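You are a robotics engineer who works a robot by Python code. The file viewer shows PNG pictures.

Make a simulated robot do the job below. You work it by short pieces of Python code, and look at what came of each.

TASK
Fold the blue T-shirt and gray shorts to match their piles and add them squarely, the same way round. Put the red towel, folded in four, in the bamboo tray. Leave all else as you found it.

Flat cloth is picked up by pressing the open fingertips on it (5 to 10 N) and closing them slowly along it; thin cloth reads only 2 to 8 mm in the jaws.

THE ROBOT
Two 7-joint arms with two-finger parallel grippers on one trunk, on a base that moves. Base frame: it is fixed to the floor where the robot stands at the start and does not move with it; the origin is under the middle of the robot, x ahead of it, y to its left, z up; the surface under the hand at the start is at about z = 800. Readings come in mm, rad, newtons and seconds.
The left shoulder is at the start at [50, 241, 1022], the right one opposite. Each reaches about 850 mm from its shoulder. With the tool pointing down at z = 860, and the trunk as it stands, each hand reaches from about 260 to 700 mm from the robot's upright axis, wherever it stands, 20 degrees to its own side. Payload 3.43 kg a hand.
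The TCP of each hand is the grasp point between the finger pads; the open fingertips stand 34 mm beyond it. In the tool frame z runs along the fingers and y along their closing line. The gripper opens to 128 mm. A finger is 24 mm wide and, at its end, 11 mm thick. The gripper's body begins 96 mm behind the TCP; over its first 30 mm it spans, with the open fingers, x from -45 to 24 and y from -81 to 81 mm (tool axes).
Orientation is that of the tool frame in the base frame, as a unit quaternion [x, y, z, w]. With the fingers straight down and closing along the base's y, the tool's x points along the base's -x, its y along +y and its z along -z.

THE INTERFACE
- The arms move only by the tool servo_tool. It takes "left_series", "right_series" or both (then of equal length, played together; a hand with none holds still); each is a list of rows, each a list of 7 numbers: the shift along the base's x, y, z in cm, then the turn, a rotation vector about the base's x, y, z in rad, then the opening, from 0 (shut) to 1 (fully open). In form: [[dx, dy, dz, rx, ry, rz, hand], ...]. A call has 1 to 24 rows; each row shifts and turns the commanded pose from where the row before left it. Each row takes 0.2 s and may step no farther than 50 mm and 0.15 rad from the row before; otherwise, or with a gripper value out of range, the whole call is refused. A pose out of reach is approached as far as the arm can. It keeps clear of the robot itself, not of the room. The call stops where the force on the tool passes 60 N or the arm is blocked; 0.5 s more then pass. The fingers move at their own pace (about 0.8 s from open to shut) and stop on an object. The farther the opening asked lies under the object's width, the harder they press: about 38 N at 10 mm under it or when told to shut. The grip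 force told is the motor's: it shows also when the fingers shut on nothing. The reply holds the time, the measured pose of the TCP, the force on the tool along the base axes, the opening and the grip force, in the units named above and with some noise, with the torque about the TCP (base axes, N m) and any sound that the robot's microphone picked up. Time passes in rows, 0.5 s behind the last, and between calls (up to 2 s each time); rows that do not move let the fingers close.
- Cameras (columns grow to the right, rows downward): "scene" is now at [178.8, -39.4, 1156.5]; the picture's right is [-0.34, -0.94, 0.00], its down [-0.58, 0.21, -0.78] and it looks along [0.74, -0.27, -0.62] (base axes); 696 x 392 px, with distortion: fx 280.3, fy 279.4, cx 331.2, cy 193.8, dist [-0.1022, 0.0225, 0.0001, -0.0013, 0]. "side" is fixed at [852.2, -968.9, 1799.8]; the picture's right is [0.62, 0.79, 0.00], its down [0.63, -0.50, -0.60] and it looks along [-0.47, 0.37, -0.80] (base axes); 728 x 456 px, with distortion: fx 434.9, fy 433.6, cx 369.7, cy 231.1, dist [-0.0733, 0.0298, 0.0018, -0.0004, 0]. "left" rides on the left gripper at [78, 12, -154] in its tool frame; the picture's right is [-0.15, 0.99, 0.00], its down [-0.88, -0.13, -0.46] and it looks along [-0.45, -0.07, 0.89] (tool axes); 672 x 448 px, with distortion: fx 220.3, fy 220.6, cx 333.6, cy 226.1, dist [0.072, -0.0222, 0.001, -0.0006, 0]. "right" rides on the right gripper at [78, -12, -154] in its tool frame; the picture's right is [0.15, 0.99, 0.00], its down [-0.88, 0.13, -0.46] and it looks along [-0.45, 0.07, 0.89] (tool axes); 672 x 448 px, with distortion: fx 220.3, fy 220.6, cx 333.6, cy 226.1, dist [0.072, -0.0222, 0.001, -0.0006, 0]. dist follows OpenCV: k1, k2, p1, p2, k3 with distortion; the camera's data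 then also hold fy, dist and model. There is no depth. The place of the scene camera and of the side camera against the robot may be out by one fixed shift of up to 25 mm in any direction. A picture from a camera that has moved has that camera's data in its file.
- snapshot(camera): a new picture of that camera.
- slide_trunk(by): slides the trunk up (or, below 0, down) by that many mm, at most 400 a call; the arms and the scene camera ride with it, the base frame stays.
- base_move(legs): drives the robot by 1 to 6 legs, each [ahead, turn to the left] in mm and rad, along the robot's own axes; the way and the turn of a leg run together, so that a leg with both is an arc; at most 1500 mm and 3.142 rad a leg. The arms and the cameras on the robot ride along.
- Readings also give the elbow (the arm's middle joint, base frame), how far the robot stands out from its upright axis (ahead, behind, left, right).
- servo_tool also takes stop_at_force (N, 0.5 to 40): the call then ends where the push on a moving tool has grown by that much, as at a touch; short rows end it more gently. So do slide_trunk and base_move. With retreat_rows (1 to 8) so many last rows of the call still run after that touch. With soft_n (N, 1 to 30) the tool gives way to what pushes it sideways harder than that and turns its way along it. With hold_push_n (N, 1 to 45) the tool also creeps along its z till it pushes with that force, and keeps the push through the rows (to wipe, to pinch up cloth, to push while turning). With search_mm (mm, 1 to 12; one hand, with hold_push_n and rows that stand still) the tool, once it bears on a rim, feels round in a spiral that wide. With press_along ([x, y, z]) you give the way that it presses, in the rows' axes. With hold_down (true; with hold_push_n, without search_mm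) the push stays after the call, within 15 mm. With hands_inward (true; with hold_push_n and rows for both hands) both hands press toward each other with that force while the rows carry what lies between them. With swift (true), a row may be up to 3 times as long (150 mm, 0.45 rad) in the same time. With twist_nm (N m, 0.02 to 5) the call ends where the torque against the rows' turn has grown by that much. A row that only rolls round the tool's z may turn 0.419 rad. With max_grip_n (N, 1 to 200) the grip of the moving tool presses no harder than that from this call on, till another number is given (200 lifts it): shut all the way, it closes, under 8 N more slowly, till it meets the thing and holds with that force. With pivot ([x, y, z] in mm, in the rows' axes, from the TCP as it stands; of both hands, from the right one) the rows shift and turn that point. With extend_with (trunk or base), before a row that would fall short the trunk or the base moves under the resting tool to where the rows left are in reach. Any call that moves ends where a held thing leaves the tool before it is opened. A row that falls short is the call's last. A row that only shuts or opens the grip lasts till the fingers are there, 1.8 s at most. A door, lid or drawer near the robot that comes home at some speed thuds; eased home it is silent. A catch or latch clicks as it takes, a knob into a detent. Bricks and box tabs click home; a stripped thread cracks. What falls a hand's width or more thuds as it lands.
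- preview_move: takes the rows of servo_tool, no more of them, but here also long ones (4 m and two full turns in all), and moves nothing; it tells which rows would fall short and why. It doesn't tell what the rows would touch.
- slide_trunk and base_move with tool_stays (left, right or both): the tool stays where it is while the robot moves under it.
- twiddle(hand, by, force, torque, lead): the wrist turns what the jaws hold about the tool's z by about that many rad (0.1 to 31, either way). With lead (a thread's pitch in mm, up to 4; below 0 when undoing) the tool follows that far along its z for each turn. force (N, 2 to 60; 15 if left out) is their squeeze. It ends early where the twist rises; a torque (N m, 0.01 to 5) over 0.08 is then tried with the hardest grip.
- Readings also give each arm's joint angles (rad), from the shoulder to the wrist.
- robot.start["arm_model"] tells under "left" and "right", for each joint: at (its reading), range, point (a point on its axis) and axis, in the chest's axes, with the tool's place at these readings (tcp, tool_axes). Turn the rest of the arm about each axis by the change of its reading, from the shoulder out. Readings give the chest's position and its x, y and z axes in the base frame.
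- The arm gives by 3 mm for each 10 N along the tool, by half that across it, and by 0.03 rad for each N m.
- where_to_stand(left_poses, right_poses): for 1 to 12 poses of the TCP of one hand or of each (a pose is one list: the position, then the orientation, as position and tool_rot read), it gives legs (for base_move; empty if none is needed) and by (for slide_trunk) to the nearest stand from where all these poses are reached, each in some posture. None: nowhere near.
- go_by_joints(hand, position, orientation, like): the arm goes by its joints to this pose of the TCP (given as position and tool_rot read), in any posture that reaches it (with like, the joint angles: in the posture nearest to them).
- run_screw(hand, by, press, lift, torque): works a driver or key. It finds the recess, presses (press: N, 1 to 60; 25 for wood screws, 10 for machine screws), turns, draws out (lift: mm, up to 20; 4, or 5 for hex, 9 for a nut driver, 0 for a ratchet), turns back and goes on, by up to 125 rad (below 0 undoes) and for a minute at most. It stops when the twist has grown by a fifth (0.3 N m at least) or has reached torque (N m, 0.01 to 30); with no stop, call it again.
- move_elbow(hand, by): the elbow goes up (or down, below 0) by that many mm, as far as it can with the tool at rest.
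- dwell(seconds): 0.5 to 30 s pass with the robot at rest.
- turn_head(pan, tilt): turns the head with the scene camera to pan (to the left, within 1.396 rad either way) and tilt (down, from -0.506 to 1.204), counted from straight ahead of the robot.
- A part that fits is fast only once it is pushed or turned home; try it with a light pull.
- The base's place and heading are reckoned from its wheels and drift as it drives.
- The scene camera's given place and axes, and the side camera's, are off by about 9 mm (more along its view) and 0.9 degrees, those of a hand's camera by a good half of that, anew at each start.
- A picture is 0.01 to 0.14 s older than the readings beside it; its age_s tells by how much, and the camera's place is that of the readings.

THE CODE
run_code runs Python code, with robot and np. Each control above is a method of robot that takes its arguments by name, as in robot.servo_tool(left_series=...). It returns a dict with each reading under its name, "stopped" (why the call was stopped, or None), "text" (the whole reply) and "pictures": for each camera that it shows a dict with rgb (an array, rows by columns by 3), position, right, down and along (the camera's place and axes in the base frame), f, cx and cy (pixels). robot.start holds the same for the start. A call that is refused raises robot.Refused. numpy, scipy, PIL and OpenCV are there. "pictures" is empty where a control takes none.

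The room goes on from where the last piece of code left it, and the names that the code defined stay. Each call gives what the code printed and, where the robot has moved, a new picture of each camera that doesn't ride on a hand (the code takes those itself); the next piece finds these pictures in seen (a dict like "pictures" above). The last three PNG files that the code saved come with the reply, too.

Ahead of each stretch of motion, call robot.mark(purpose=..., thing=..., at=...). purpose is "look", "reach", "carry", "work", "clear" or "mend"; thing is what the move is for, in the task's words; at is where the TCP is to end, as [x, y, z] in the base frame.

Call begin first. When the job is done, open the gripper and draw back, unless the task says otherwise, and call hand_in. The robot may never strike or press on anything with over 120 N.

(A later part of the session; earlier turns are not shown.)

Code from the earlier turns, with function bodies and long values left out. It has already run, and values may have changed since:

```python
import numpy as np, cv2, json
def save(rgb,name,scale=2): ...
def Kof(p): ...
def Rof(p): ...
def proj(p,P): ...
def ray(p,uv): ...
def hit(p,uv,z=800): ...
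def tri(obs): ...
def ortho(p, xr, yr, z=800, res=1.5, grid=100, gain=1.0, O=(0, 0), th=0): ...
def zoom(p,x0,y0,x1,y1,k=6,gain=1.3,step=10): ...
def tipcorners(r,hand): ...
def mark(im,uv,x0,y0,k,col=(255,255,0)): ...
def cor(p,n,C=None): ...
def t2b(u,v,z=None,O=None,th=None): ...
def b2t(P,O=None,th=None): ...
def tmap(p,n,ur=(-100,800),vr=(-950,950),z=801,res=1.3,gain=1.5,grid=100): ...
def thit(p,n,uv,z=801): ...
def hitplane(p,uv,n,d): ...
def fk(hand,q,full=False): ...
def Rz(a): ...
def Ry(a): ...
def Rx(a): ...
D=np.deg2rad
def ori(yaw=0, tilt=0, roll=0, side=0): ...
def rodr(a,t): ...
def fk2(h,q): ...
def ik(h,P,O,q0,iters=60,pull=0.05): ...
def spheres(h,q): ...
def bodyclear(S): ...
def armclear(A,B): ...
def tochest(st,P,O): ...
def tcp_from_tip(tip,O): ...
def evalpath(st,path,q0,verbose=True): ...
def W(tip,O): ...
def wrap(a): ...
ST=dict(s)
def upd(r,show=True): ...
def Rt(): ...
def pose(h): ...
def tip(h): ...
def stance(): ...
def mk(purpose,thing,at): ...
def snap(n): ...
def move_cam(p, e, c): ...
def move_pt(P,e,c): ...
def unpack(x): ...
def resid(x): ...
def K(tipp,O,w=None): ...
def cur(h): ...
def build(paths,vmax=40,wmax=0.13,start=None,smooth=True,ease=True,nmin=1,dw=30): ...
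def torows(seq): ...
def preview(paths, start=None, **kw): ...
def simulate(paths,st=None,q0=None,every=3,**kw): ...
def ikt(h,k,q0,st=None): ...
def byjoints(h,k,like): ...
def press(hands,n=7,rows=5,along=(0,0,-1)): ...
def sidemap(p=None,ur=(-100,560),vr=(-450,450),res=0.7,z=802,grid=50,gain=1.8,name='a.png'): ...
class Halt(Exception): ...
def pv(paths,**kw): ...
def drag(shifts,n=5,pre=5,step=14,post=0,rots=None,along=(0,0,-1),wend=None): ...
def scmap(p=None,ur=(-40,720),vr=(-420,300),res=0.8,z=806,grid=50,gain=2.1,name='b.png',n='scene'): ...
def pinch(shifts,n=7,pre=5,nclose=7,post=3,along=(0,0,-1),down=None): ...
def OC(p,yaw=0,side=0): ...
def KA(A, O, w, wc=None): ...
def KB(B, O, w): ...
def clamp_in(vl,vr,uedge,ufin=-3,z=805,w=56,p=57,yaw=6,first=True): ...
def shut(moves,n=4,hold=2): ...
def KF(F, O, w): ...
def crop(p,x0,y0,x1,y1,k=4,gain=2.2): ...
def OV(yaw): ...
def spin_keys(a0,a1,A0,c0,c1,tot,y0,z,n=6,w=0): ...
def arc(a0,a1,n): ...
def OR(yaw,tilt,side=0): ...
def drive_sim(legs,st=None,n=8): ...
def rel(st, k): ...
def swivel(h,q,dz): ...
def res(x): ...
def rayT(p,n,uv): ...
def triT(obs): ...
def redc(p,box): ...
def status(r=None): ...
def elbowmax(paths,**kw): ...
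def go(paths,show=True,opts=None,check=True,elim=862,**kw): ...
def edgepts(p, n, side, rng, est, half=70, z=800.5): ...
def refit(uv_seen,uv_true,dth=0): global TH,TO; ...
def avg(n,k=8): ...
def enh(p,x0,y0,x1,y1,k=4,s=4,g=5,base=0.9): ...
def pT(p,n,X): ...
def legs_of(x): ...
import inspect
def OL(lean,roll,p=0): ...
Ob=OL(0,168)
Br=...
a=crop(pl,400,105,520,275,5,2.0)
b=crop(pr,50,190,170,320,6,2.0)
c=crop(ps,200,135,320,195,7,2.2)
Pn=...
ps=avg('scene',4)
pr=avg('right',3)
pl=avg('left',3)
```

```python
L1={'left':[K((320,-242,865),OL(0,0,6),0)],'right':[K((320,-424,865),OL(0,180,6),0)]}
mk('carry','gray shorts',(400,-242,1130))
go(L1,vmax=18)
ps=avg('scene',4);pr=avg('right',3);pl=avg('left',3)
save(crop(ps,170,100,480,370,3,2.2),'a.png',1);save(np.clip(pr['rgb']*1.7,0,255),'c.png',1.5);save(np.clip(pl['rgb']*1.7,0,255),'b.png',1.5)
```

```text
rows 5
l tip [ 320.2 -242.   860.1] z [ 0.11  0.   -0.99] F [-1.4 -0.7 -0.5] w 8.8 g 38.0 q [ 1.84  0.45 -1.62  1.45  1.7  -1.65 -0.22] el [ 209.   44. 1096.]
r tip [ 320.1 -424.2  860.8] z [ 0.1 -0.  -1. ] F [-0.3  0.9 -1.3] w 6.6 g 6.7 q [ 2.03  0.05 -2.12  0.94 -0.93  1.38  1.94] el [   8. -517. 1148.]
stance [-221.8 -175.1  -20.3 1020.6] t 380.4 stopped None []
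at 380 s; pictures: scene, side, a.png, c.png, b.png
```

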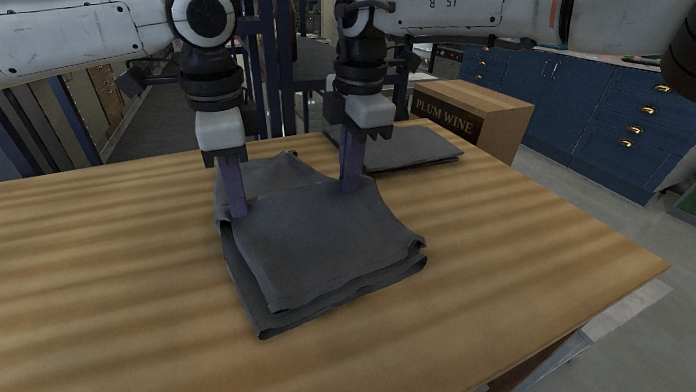

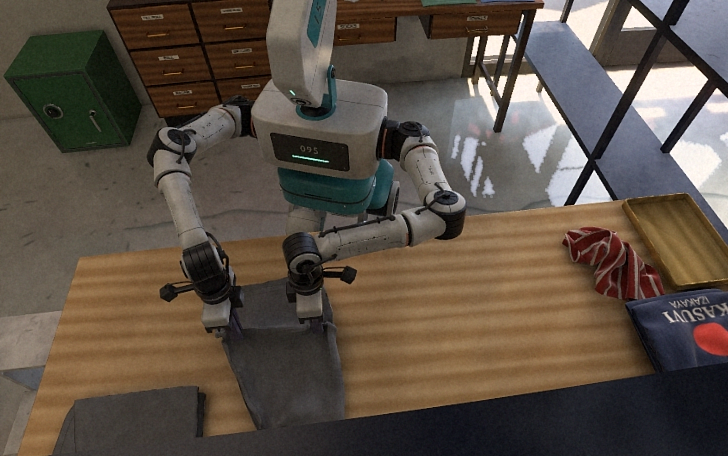

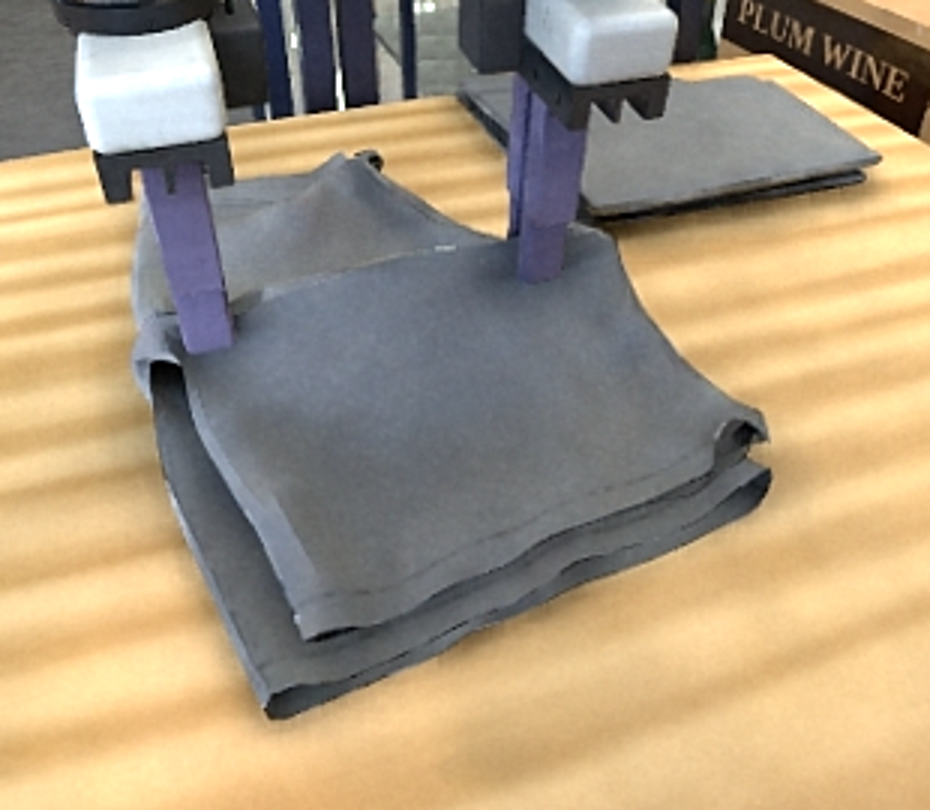

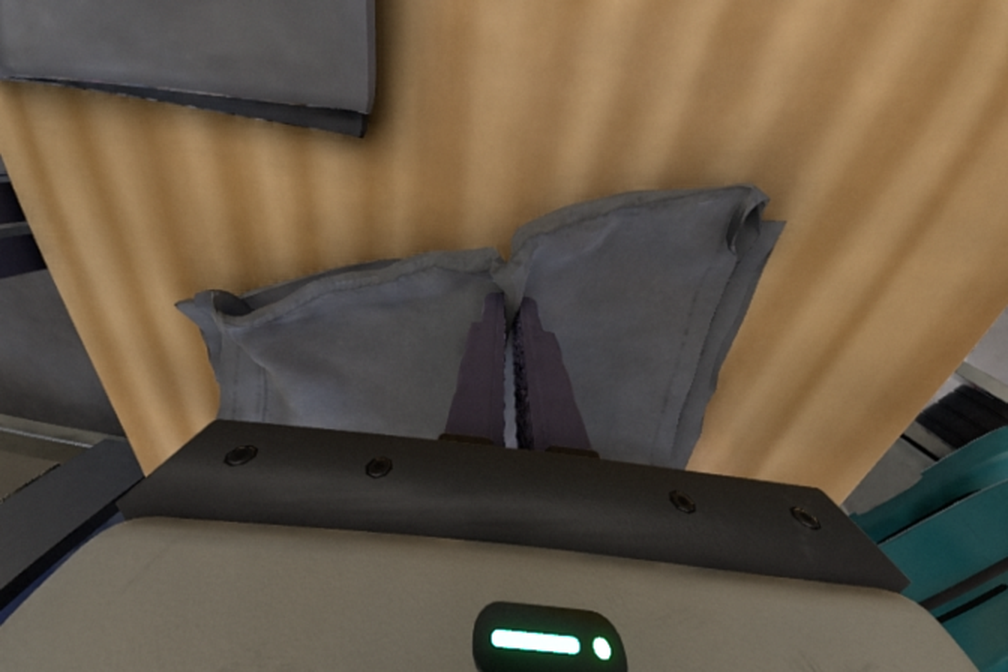

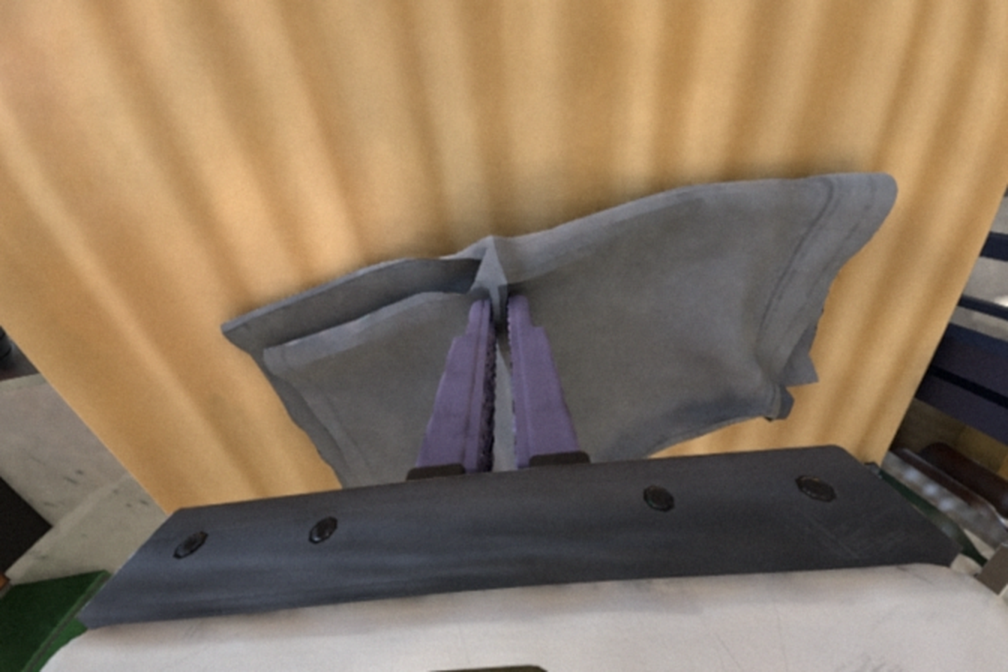

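```python
pd=avg('side',10);ps=avg('scene',10);pr=avg('right',10);pl=avg('left',10)
save(crop(pd,195,265,365,440,6,2.0),'a.png',1)
save(crop(pr,100,100,540,290,3,2.2),'b.png',1)
save(crop(pl,130,100,610,300,3,2.0),'c.png',1)
print('lower waist corner',triT([(pl,'left',(818/1.5,380/1.5)),(pr,'right',(175/1.5,305/1.5))]))
print('lower hem outer',triT([(ps,'scene',(426,258)),(pr,'right',(786/1.5,221/1.5))]))
print('lower hem inner',triT([(ps,'scene',(259,337)),(pl,'left',(222/1.5,327/1.5))]))
print('crotch',triT([(ps,'scene',(215,221)),(pl,'left',(492/1.5,236/1.5))]))
```

```text
lower waist corner (array([ 577.3, -365.6,  822. ]), [0.3, 0.3])
lower hem outer (array([ 169.5, -492.7,  815.4]), [0.9, 0.9])
lower hem inner (array([ 135.4, -237.8,  809.6]), [0.7, 0.7])
crotch (array([ 322.3, -201.2,  845.9]), [0.9, 0.9])
at 380 s; pictures: a.png, b.png, c.png
```

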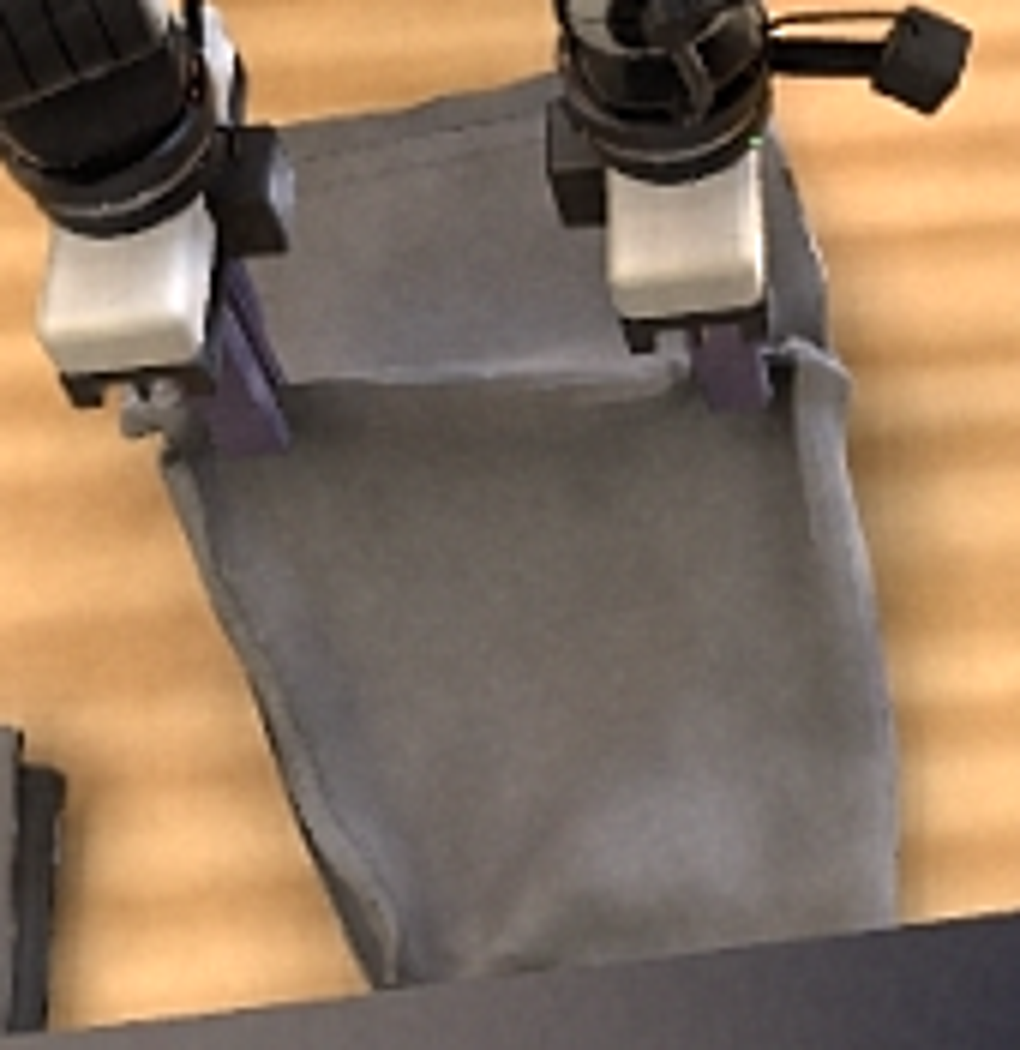

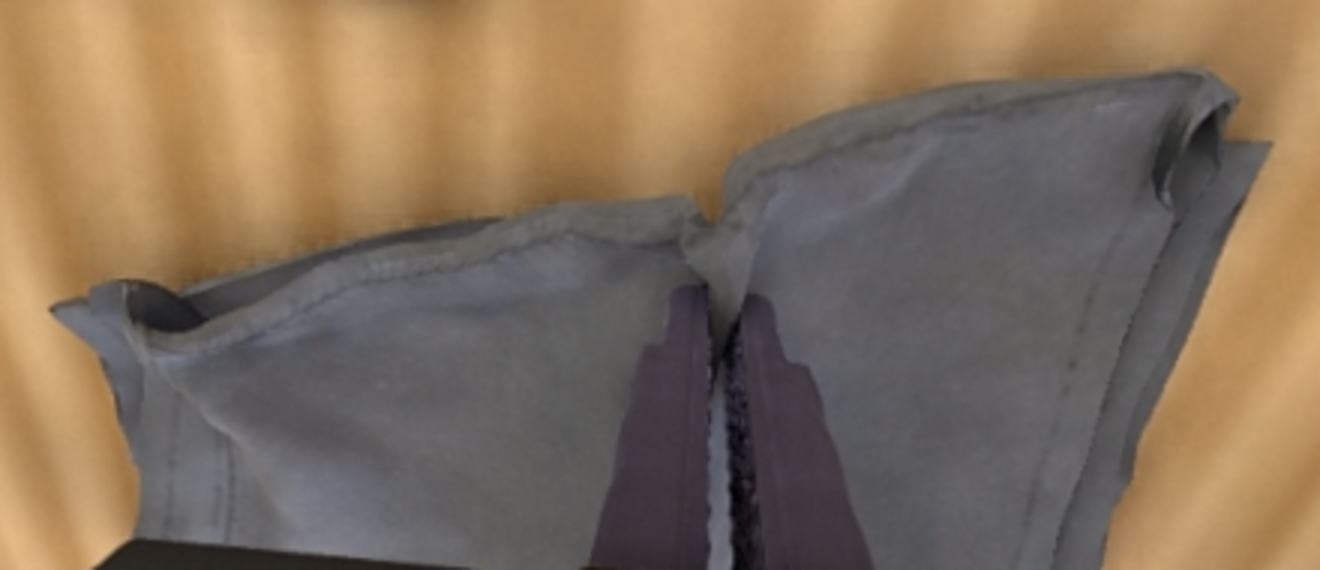

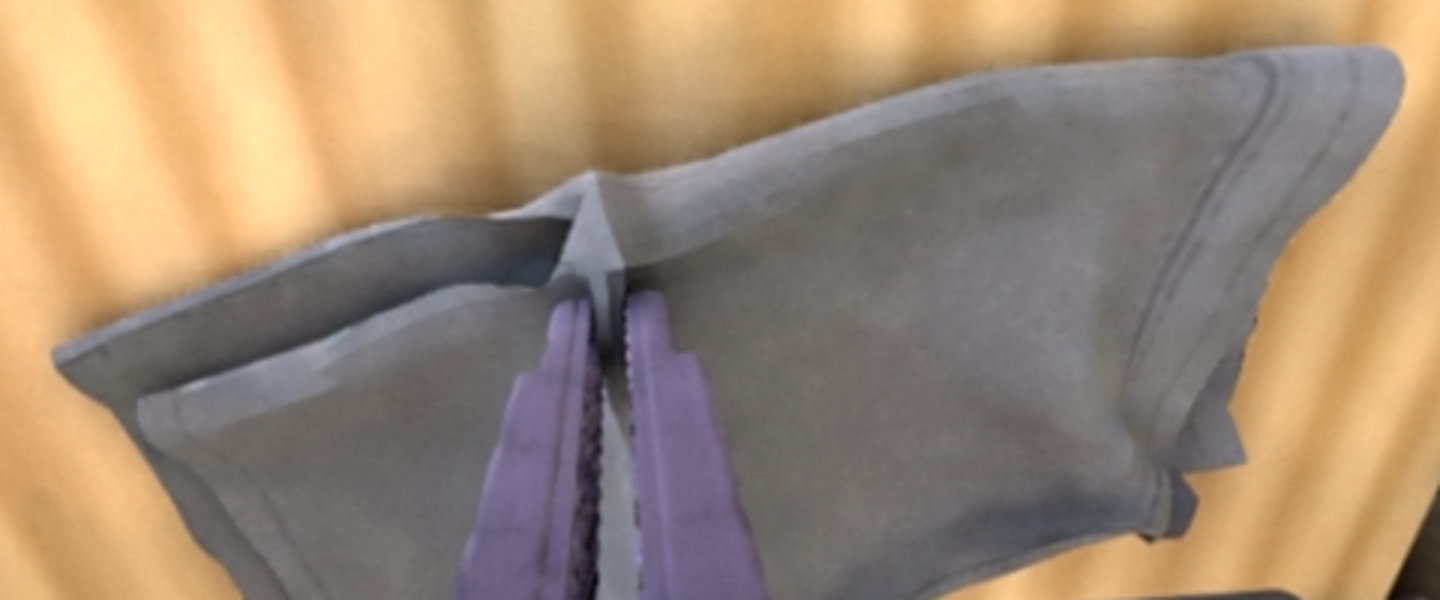

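```python
print('upper hem inner',triT([(ps,'scene',(271,313)),(pl,'left',(265/1.5,349/1.5))]))
print('upper hem outer',triT([(ps,'scene',(426,246)),(pr,'right',(769/1.5,199/1.5))]))
print('waist fold',triT([(ps,'scene',(219,161)),(pl,'left',(893/1.5,180/1.5))]))
# lower leg's inner seam: sample in scene, intersect with left cam silhouettes
S=[(252,322),(240,295),(228,265),(222,247),(220,232)]
Lc=np.array([(148,218),(175,204),(205,191),(230,180),(255,173),(275,171),(292,171),(305,166)],float)
from scipy.interpolate import interp1d
f=interp1d(np.arange(len(Lc)),Lc,axis=0)
for s in S:
    best=min(((sum(triT([(ps,'scene',s),(pl,'left',tuple(f(t)))])[1]),t) for t in np.linspace(0,len(Lc)-1,57)))
    print(s,f(best[1]).round(),triT([(ps,'scene',s),(pl,'left',tuple(f(best[1])))]))
save(crop(ps,200,190,300,345,7,2.6),'a.png',1)
```

```text
upper hem inner (array([ 158. , -256.7,  815.9]), [0.0, 0.0])
upper hem outer (array([ 186.8, -502.9,  820.7]), [0.4, 0.4])
waist fold (array([ 584.9, -211.6,  816.5]), [3.0, 3.0])
(252, 322) [155. 214.] (array([ 150.7, -232.9,  820. ]), [0.0, 0.0])
(240, 295) [242. 176.] (array([ 226.6, -218.4,  776. ]), [0.1, 0.1])
(228, 265) [262. 172.] (array([ 257.8, -210.6,  811.3]), [0.2, 0.2])
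(222, 247) [277. 171.] (array([ 275.6, -207.5,  832.5]), [0.2, 0.2])
(220, 232) [303. 167.] (array([ 300.2, -206.6,  840.4]), [1.0, 1.0])
at 380 s; pictures: a.png
```

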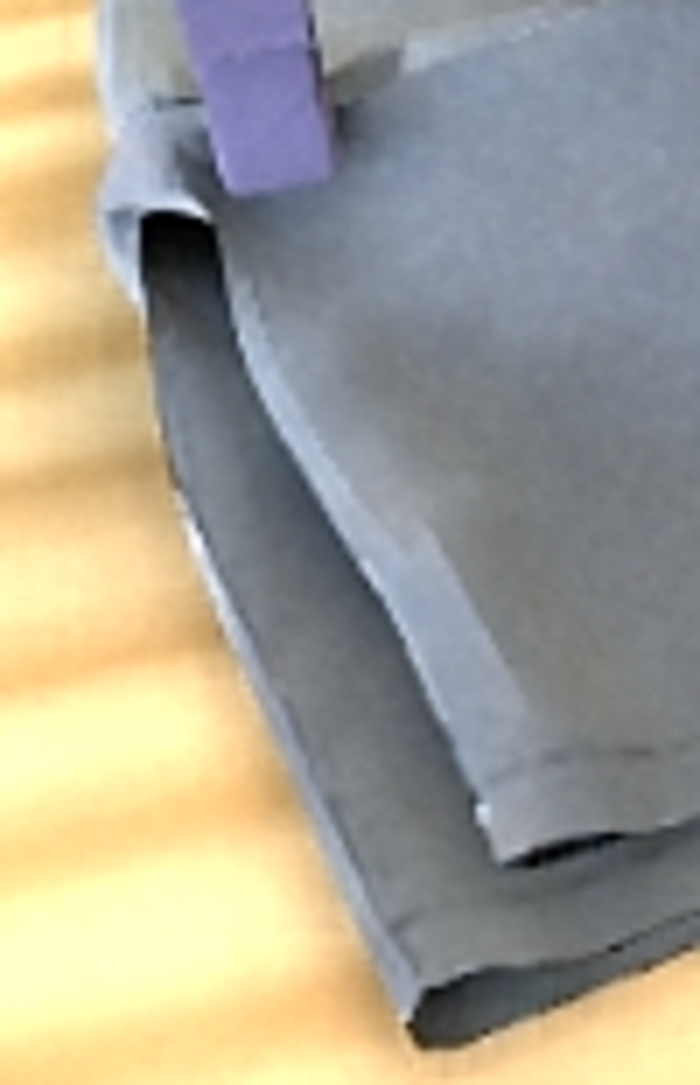

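```python
print({k:v for k,v in ST.items() if k not in('text',) and not k.startswith(('left_','right_'))})
print(ST['text'])
save(crop(ps,440,200,696,392,5,2.6),'a.png',1);save(crop(pd,0,60,330,456,3,2.0),'b.png',1)
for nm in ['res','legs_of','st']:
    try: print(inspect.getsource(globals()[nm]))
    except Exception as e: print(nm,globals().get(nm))
```

```text
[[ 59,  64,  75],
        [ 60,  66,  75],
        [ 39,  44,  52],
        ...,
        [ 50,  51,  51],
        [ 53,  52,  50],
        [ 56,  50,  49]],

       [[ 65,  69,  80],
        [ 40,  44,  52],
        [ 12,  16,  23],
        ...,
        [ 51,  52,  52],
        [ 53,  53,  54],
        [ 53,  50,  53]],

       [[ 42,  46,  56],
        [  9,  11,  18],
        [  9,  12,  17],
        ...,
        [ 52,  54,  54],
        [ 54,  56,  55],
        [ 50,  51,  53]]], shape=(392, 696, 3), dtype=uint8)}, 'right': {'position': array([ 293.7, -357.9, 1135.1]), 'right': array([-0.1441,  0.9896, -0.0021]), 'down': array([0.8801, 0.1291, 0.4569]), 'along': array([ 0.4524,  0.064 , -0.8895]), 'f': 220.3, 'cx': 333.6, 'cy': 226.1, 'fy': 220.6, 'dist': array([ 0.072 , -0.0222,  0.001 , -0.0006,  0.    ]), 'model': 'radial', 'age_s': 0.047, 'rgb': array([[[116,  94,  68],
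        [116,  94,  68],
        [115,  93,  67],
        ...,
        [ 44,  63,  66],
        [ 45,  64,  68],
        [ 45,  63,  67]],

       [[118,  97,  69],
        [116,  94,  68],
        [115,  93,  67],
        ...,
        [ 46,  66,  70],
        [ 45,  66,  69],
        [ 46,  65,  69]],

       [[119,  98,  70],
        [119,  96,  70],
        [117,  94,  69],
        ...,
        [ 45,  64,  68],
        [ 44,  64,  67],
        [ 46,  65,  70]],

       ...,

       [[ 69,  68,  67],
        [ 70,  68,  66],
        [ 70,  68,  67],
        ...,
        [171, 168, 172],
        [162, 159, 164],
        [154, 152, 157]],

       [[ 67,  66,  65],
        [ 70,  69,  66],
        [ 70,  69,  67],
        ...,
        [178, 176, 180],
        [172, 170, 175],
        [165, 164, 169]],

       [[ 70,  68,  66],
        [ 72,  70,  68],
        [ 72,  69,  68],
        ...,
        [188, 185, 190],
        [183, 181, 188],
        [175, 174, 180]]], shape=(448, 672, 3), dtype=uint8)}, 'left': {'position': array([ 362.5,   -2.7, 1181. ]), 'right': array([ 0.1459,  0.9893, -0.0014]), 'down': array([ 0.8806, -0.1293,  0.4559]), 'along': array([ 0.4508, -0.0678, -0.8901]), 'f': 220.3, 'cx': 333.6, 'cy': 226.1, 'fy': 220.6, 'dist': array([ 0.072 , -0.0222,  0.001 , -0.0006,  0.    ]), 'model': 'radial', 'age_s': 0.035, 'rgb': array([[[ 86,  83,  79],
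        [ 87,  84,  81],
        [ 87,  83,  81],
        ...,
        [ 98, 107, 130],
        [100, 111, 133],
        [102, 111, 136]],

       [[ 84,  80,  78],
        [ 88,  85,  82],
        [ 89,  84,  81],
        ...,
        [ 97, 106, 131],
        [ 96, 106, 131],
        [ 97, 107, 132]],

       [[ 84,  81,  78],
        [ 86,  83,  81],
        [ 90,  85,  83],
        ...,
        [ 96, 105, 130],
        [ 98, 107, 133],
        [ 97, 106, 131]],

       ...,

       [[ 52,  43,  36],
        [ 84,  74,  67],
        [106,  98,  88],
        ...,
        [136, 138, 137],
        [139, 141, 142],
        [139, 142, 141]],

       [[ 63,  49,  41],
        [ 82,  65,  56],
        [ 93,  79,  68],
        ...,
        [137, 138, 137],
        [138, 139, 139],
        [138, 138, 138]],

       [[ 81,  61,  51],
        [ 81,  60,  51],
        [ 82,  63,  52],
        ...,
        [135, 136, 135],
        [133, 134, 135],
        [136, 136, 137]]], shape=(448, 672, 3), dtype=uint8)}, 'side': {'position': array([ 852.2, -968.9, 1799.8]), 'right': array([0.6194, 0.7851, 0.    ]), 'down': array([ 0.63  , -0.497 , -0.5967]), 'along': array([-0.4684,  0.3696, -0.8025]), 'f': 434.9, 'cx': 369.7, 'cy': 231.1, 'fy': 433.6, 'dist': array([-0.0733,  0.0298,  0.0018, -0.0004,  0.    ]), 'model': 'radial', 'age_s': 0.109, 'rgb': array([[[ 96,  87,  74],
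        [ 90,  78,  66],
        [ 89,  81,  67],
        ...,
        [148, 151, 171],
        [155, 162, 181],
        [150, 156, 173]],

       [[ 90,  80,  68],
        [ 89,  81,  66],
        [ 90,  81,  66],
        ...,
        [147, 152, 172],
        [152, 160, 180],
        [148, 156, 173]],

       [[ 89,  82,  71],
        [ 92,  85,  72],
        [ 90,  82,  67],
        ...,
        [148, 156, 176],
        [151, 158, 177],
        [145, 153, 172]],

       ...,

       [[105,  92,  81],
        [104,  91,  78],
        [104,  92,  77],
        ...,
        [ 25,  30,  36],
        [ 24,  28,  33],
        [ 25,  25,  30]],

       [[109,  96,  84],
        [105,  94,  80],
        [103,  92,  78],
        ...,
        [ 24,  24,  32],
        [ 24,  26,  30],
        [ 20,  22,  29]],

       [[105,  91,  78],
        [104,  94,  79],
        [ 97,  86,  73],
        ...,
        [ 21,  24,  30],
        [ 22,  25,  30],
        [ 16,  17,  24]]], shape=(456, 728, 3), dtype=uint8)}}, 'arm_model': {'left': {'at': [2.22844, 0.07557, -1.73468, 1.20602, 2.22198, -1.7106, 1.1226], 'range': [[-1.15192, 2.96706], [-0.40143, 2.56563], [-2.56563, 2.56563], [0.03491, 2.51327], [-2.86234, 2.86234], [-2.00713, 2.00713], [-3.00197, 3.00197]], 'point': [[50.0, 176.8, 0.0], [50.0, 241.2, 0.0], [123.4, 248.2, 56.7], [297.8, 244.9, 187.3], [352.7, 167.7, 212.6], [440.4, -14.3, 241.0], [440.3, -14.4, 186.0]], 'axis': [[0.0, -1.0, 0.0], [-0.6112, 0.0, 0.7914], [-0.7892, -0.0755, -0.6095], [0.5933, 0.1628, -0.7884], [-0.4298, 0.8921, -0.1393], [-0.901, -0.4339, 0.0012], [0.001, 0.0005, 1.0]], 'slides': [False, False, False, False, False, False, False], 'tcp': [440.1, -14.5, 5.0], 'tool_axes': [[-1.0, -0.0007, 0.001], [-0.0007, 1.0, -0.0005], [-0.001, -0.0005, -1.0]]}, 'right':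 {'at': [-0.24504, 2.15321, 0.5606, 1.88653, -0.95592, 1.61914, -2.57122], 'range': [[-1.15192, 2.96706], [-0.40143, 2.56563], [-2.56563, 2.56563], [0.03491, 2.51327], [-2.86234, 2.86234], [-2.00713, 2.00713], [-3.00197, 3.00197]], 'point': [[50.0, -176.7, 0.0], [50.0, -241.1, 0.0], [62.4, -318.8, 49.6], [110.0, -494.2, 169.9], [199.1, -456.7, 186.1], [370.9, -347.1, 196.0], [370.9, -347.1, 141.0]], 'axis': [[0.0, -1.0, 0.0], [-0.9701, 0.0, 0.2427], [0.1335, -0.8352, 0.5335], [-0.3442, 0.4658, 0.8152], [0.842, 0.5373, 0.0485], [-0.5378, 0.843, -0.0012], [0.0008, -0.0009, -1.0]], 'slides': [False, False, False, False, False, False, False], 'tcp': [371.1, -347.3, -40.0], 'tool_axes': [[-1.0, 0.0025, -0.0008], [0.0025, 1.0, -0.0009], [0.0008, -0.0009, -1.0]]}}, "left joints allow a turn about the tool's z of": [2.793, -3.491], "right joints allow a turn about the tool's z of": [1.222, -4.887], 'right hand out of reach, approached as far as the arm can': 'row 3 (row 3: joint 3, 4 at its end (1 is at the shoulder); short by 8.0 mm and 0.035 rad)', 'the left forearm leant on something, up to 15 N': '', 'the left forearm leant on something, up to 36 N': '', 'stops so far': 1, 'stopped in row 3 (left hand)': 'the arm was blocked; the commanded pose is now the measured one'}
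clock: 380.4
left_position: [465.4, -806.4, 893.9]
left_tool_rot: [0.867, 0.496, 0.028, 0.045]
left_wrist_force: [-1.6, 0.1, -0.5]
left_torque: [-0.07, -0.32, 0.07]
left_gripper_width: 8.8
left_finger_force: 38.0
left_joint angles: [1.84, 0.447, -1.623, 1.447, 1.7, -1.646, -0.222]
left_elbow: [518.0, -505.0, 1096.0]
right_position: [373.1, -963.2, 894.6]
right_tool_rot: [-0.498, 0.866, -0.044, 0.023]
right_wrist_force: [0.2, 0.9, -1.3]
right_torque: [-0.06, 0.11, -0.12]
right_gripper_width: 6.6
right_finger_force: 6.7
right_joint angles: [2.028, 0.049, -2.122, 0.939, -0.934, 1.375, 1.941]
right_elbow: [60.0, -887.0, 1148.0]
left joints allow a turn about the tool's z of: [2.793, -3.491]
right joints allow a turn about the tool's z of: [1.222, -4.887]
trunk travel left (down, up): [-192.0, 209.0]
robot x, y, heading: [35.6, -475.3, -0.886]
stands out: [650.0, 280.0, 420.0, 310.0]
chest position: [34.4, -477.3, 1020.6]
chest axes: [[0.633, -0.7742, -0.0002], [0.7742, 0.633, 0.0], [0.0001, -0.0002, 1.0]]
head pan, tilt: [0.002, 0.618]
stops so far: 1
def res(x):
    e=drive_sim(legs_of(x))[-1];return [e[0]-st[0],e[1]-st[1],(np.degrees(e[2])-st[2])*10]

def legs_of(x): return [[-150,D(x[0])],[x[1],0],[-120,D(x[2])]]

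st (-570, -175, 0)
at 380 s; pictures: a.png, b.png
```

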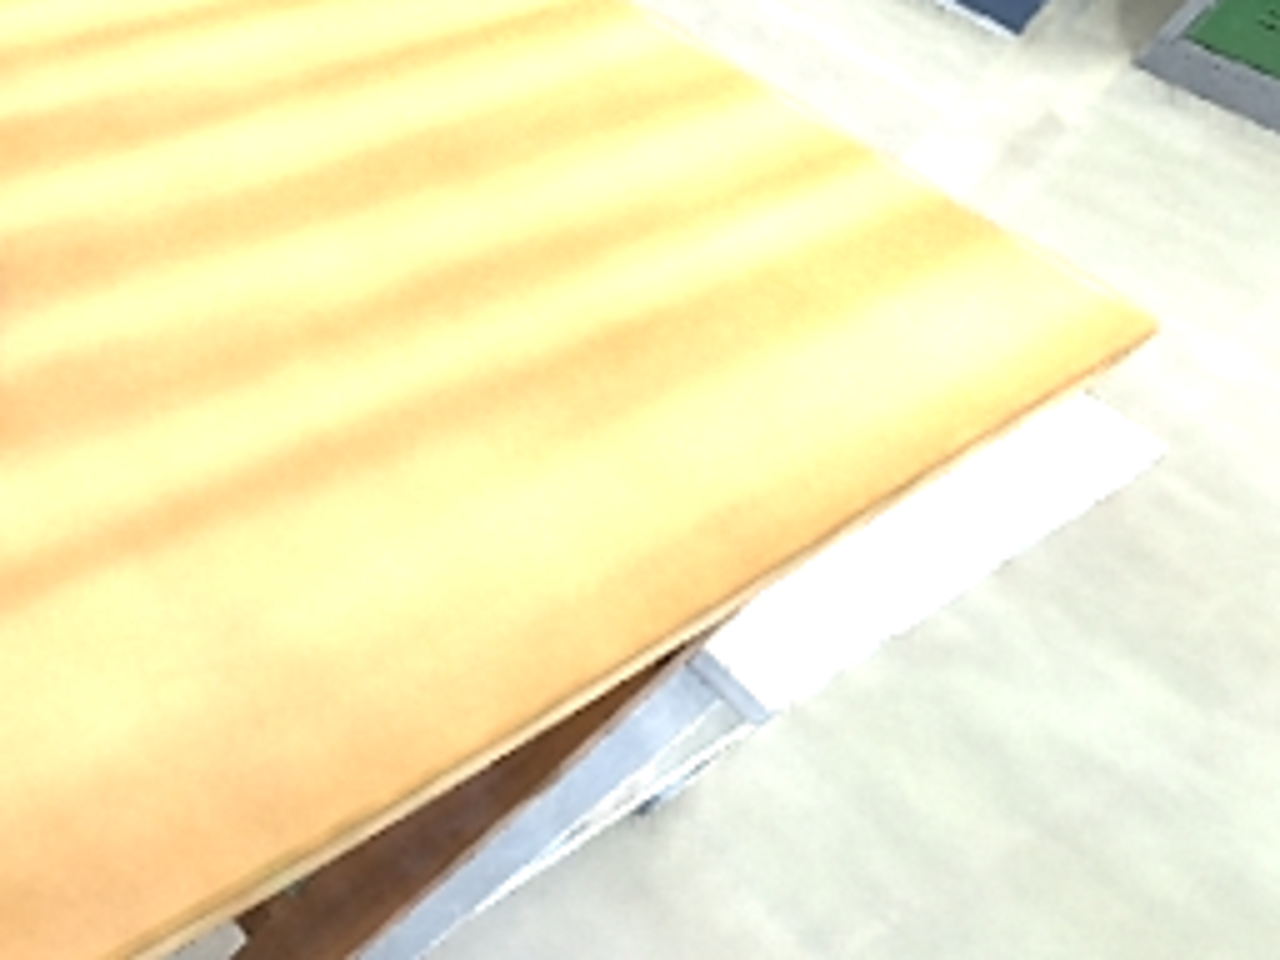

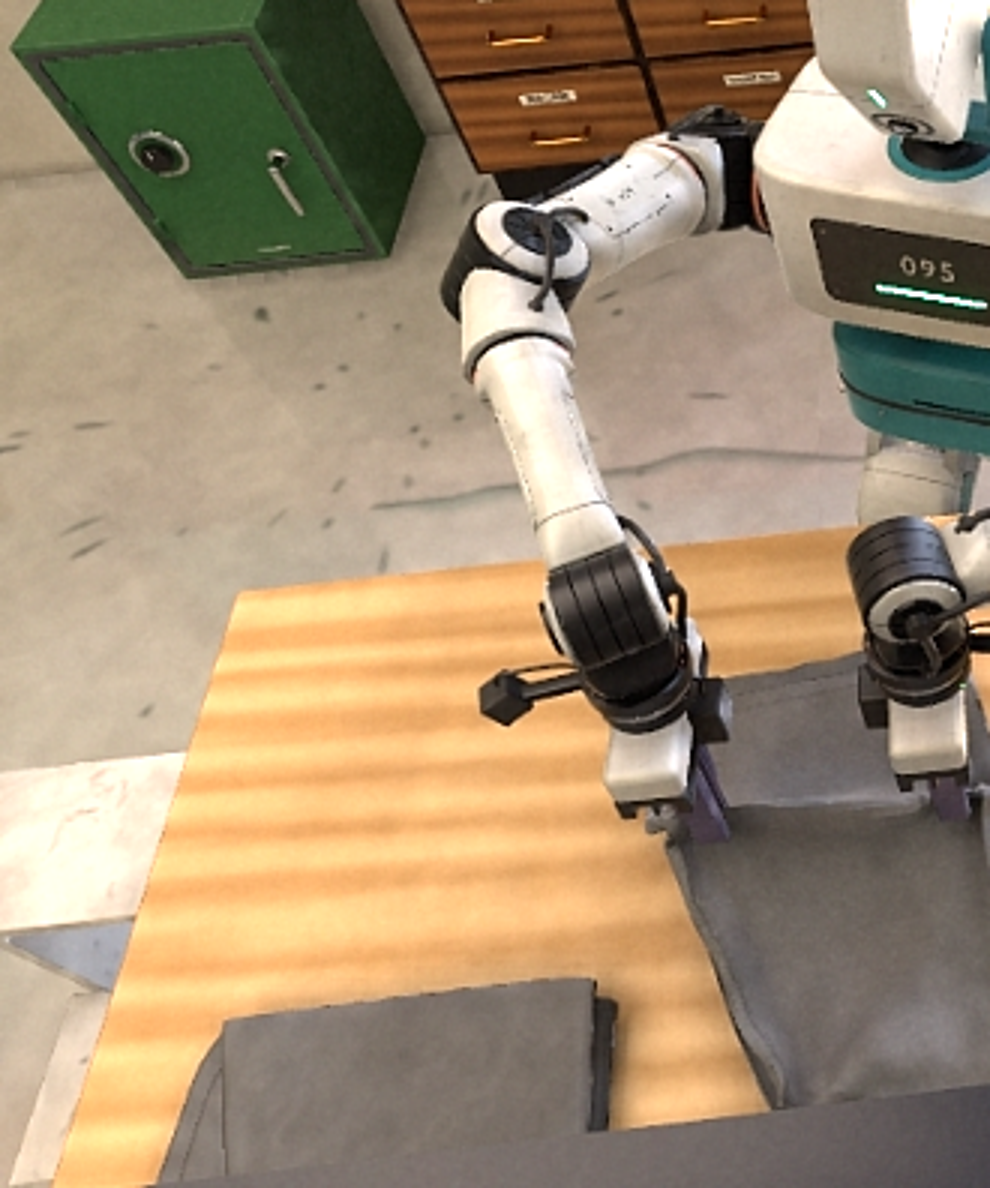

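```python
cam=np.ravel(b2t(np.array(cor(ps,'scene')['position'],float)));print(cam)
for z in (760,600,400,200,0):
    print(z,thit(ps,'scene',[(588,320),(560,346),(512,390),(498,378),(485,390)],z=z)[:,:2].round().tolist())
s=stance()
for z in (50,120,200):
    X=thit(pd,'side',[(398,190),(396,212),(388,222),(372,222),(360,218),(288,212),(322,214),(290,228)],z=z)[:,:2]-s[:2]
    print(z,(X@Rz(D(s[2]))[:2,:2]).round().tolist())
save(crop(pd,260,150,430,250,7,2.0),'a.png',1)
save(np.clip(pr['rgb']*1.7,0,255),'c.png',2)
```

```text
[ -43.12702746 -257.86404609 1133.90541135]
760 [[10.0, -697.0], [0.0, -617.0], [-14.0, -509.0], [4.0, -503.0], [-0.0, -478.0]]
600 [[32.0, -885.0], [19.0, -771.0], [-1.0, -616.0], [24.0, -608.0], [18.0, -572.0]]
400 [[60.0, -1119.0], [42.0, -963.0], [15.0, -751.0], [50.0, -739.0], [41.0, -689.0]]
200 [[89.0, -1354.0], [65.0, -1156.0], [31.0, -885.0], [75.0, -870.0], [64.0, -807.0]]
0 [[117.0, -1589.0], [88.0, -1348.0], [47.0, -1019.0], [100.0, -1001.0], [87.0, -924.0]]
50 [[-649.0, 125.0], [-497.0, 143.0], [-424.0, 116.0], [-406.0, 37.0], [-418.0, -28.0], [-374.0, -400.0], [-400.0, -224.0], [-278.0, -355.0]]
120 [[-586.0, 134.0], [-440.0, 151.0], [-370.0, 125.0], [-353.0, 49.0], [-364.0, -13.0], [-323.0, -370.0], [-347.0, -202.0], [-230.0, -327.0]]
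200 [[-514.0, 143.0], [-375.0, 160.0], [-309.0, 135.0], [-292.0, 63.0], [-303.0, 3.0], [-264.0, -336.0], [-287.0, -176.0], [-176.0, -296.0]]
at 380 s; pictures: a.png, c.png
```

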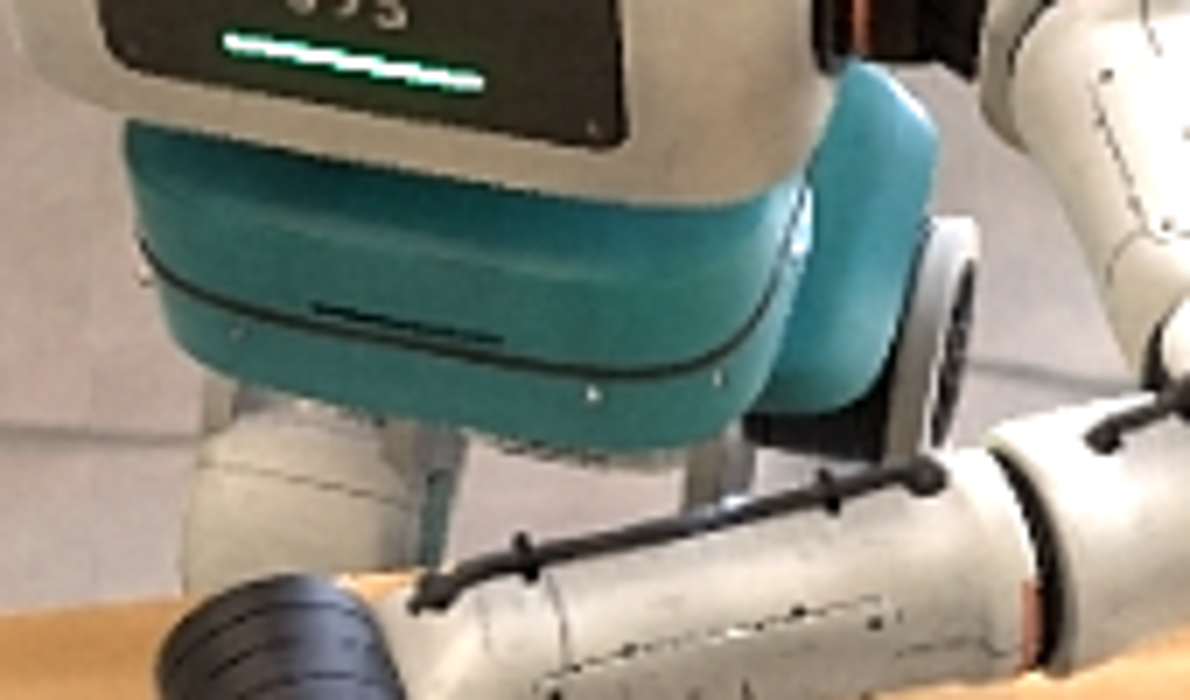

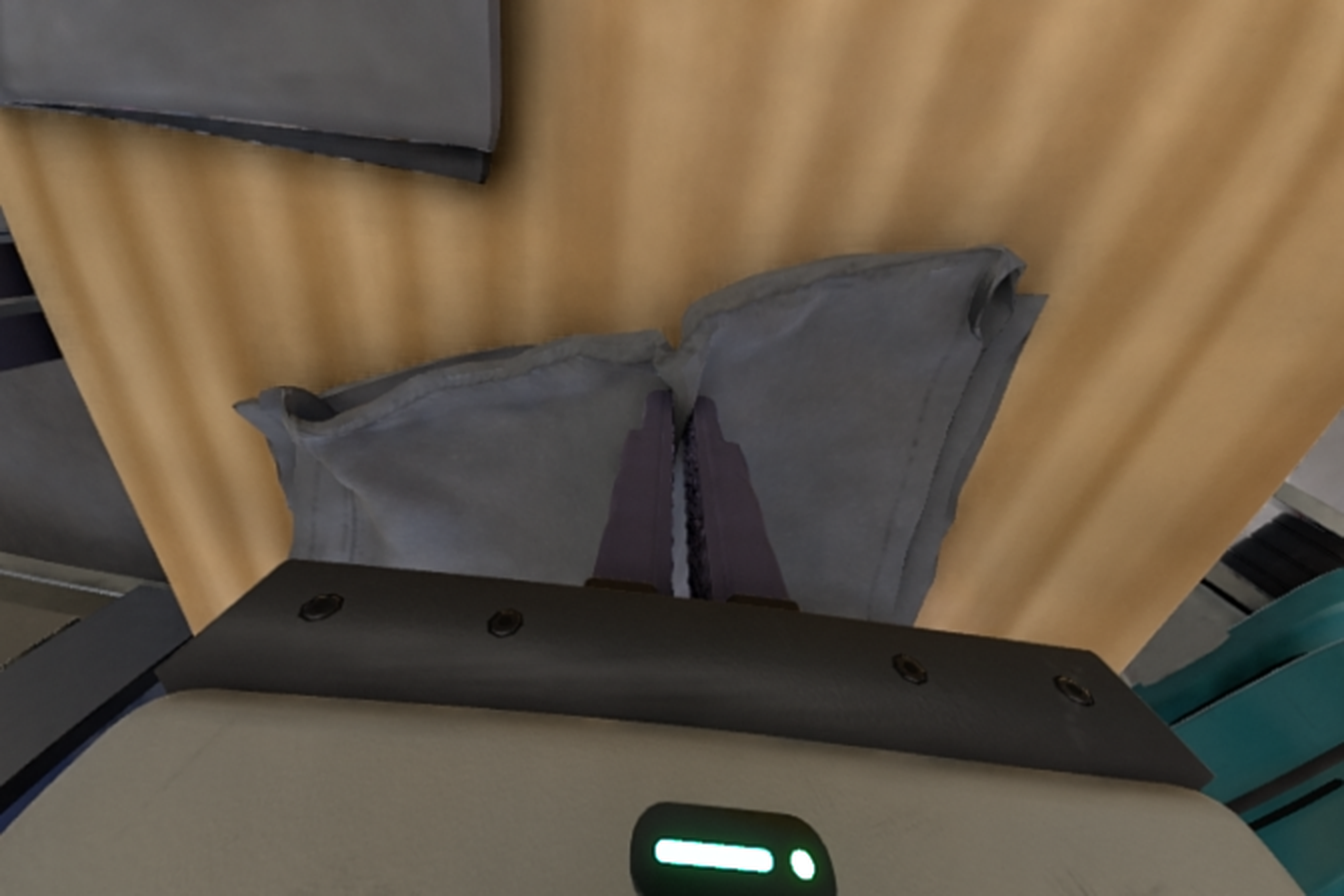

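```python
import os,glob
def walk(name,o,d=0):
    if isinstance(o,dict):
        if 'rgb' in o and 'position' in o: yield name,o
        elif d<2:
            for k,v in o.items(): yield from walk(f'{name}[{k!r}]',v,d+1)
    elif isinstance(o,(list,tuple)) and d<2 and len(o)<30:
        for i,v in enumerate(o): yield from walk(f'{name}[{i}]',v,d+1)
for k,v in list(globals().items()):
    if k.startswith('_'): continue
    for n_,p_ in walk(k,v): print(n_,p_['rgb'].shape,np.round(p_['position']),np.round(p_['along'],2))
print(robot.start['stands out'] if 'stands out' in robot.start else [k for k in robot.start]);print(glob.glob('*.png'))
```

```text
seen['scene'] (392, 696, 3) [ 154. -623. 1161.] [ 0.52 -0.63 -0.58]
seen['side'] (456, 728, 3) [ 852. -969. 1800.] [-0.47  0.37 -0.8 ]
p (456, 728, 3) [ 852. -969. 1800.] [-0.47  0.37 -0.8 ]
L['pictures']['left'] (448, 672, 3) [ 362.   -3. 1181.] [ 0.45 -0.07 -0.89]
cs (456, 728, 3) [ 839. -972. 1784.] [-0.47  0.37 -0.8 ]
cc (392, 696, 3) [ 176.  -49. 1129.] [ 0.73 -0.27 -0.62]
cl (448, 672, 3) [ 365.   -4. 1170.] [ 0.45 -0.07 -0.89]
cr (448, 672, 3) [ 295. -361. 1132.] [ 0.45  0.05 -0.89]
ST['pictures']['scene'] (392, 696, 3) [ 179.  -39. 1156.] [ 0.74 -0.27 -0.62]
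ST['pictures']['right'] (448, 672, 3) [ 294. -358. 1135.] [ 0.45  0.06 -0.89]
ST['pictures']['left'] (448, 672, 3) [ 362.   -3. 1181.] [ 0.45 -0.07 -0.89]
ST['pictures']['side'] (456, 728, 3) [ 852. -969. 1800.] [-0.47  0.37 -0.8 ]
P1['scene'] (392, 696, 3) [ 255. -400. 1155.] [ 0.67 -0.39 -0.63]
P1['side'] (456, 728, 3) [ 852. -969. 1800.] [-0.47  0.37 -0.8 ]
P1['left'] (448, 672, 3) [ 407. -491. 1181.] [ 0.36 -0.28 -0.89]
P1['right'] (448, 672, 3) [ 171. -765. 1136.] [ 0.42 -0.17 -0.89]
S1['pictures']['scene'] (392, 696, 3) [ 179.  -39. 1156.] [ 0.74 -0.27 -0.62]
S1['pictures']['right'] (448, 672, 3) [ 294. -358. 1135.] [ 0.45  0.06 -0.89]
S1['pictures']['left'] (448, 672, 3) [ 362.   -3. 1181.] [ 0.45 -0.07 -0.89]
S1['pictures']['side'] (456, 728, 3) [ 852. -969. 1800.] [-0.47  0.37 -0.8 ]
pl (448, 672, 3) [ 500. -737. 1048.] [-0.2  -0.4  -0.89]
pl_ (448, 672, 3) [ 279. -174.  916.] [ 0.26 -0.79 -0.55]
pr_ (448, 672, 3) [ 117. -377.  897.] [ 0.55 -0.72 -0.43]
sc (392, 696, 3) [ 290. -429. 1164.] [ 0.7  -0.41 -0.58]
PSH (448, 672, 3) [ 512. -933. 1082.] [ 0.1  -0.14 -0.99]
sd (456, 728, 3) [ 852. -969. 1800.] [-0.47  0.37 -0.8 ]
ps (392, 696, 3) [ 154. -623. 1161.] [ 0.52 -0.63 -0.58]
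pc (392, 696, 3) [ 197. -574. 1162.] [ 0.7  -0.42 -0.58]
pr (448, 672, 3) [  331. -1027.  1048.] [ 0.24  0.38 -0.89]
pr0 (448, 672, 3) [   36. -1282.  1252.] [ 0.48  0.45 -0.75]
p_ (448, 672, 3) [   52. -1273.  1328.] [ 0.51  0.68 -0.53]
pr1 (448, 672, 3) [   52. -1273.  1328.] [ 0.51  0.68 -0.53]
pd (456, 728, 3) [ 852. -969. 1800.] [-0.47  0.37 -0.8 ]
[490.0, 280.0, 310.0, 570.0]
['r.png', 'a.png', 'c.png', 'l.png', 'side.png', 'b.png']
at 380 s; pictures: none, as the robot has not moved
```

```python
s=stance()
def OY(yaw,p,roll): return Rz(D(yaw))@OL(0,roll,p)
cL=rel(s,K((511,24,1108),OY(7,25,0),0));cR=rel(s,K((533,-156,1108),OY(7,25,180),0));print(cL[0],cR[0],np.linalg.norm(cL[0]-cR[0]))
L2={'left':[K((322,-242,960),OY(0,13,0),0),K((316,-250,1050),OY(-1.5,19,0),0),cL],'right':[K((322,-424,960),OY(0,13,180),0),K((311,-432,1050),OY(-1.5,19,180),0),cR]}
simulate(L2,every=4,vmax=30)
go(L2,vmax=28)
ps=avg('scene',4);pr=avg('right',3);pl=avg('left',3);pd=avg('side',4)
save(crop(pd,130,180,400,456,4,2.0),'a.png',1);save(np.clip(pr['rgb']*1.7,0,255),'c.png',1.5);save(np.clip(pl['rgb']*1.7,0,255),'b.png',1.5)
```

```text
[ 265.94450021 -329.46138334 1108.        ] [ 224.28350624 -505.95036764 1108.        ] 181.33946068079055
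0 l e=0/0.00 q=[ 1.8  0.4 -1.6  1.4  1.7 -1.6 -0.2] el=[ 209.   44. 1098.] body=146 | r e=0/0.00 q=[ 2.   0.1 -2.1  0.9 -1.   1.4  1.9] el=[   9. -519. 1143.] body=92 arms=81
4 l e=0/0.00 q=[ 2.1  0.4 -1.6  1.4  1.8 -1.7 -0.2] el=[ 188.   41. 1156.] body=135 | r e=0/0.00 q=[ 2.1  0.1 -1.9  1.  -1.1  1.5  2. ] el=[ -16. -532. 1179.] body=97 arms=82
8 l e=0/0.00 q=[ 2.3  0.3 -1.6  1.3  1.8 -1.8 -0.4] el=[ 151.   19. 1214.] body=115 | r e=0/0.00 q=[ 2.3  0.2 -1.8  1.  -1.1  1.6  2.1] el=[ -57. -546. 1220.] body=105 arms=82
12 l e=0/0.00 q=[ 2.3  0.1 -1.6  1.2  1.8 -1.8 -0.4] el=[ 123.  -28. 1237.] body=89 | r e=0/0.00 q=[ 2.4  0.5 -1.8  1.3 -1.2  1.6  2.3] el=[-130. -608. 1231.] body=143 arms=81
rows 13
l tip [ 265.7 -329.  1108.4] z [ 0.41 -0.09 -0.91] F [-1.3 -0.7 -3.1] w 8.4 g 37.9 q [ 2.3   0.12 -1.52  1.16  1.78 -1.82 -0.4 ] el [ 131.  -31. 1229.]
r tip [ 224.2 -505.9 1107.1] z [ 0.41 -0.09 -0.91] F [ 0.2  0.  -0.9] w 6.6 g 7.5 q [ 2.62  0.45 -2.09  1.36 -0.95  1.46  2.2 ] el [-156. -585. 1265.]
stance [-221.8 -175.1  -20.3 1021.6] t 383.5 stopped None []
at 384 s; pictures: scene, side, a.png, c.png, b.png
```

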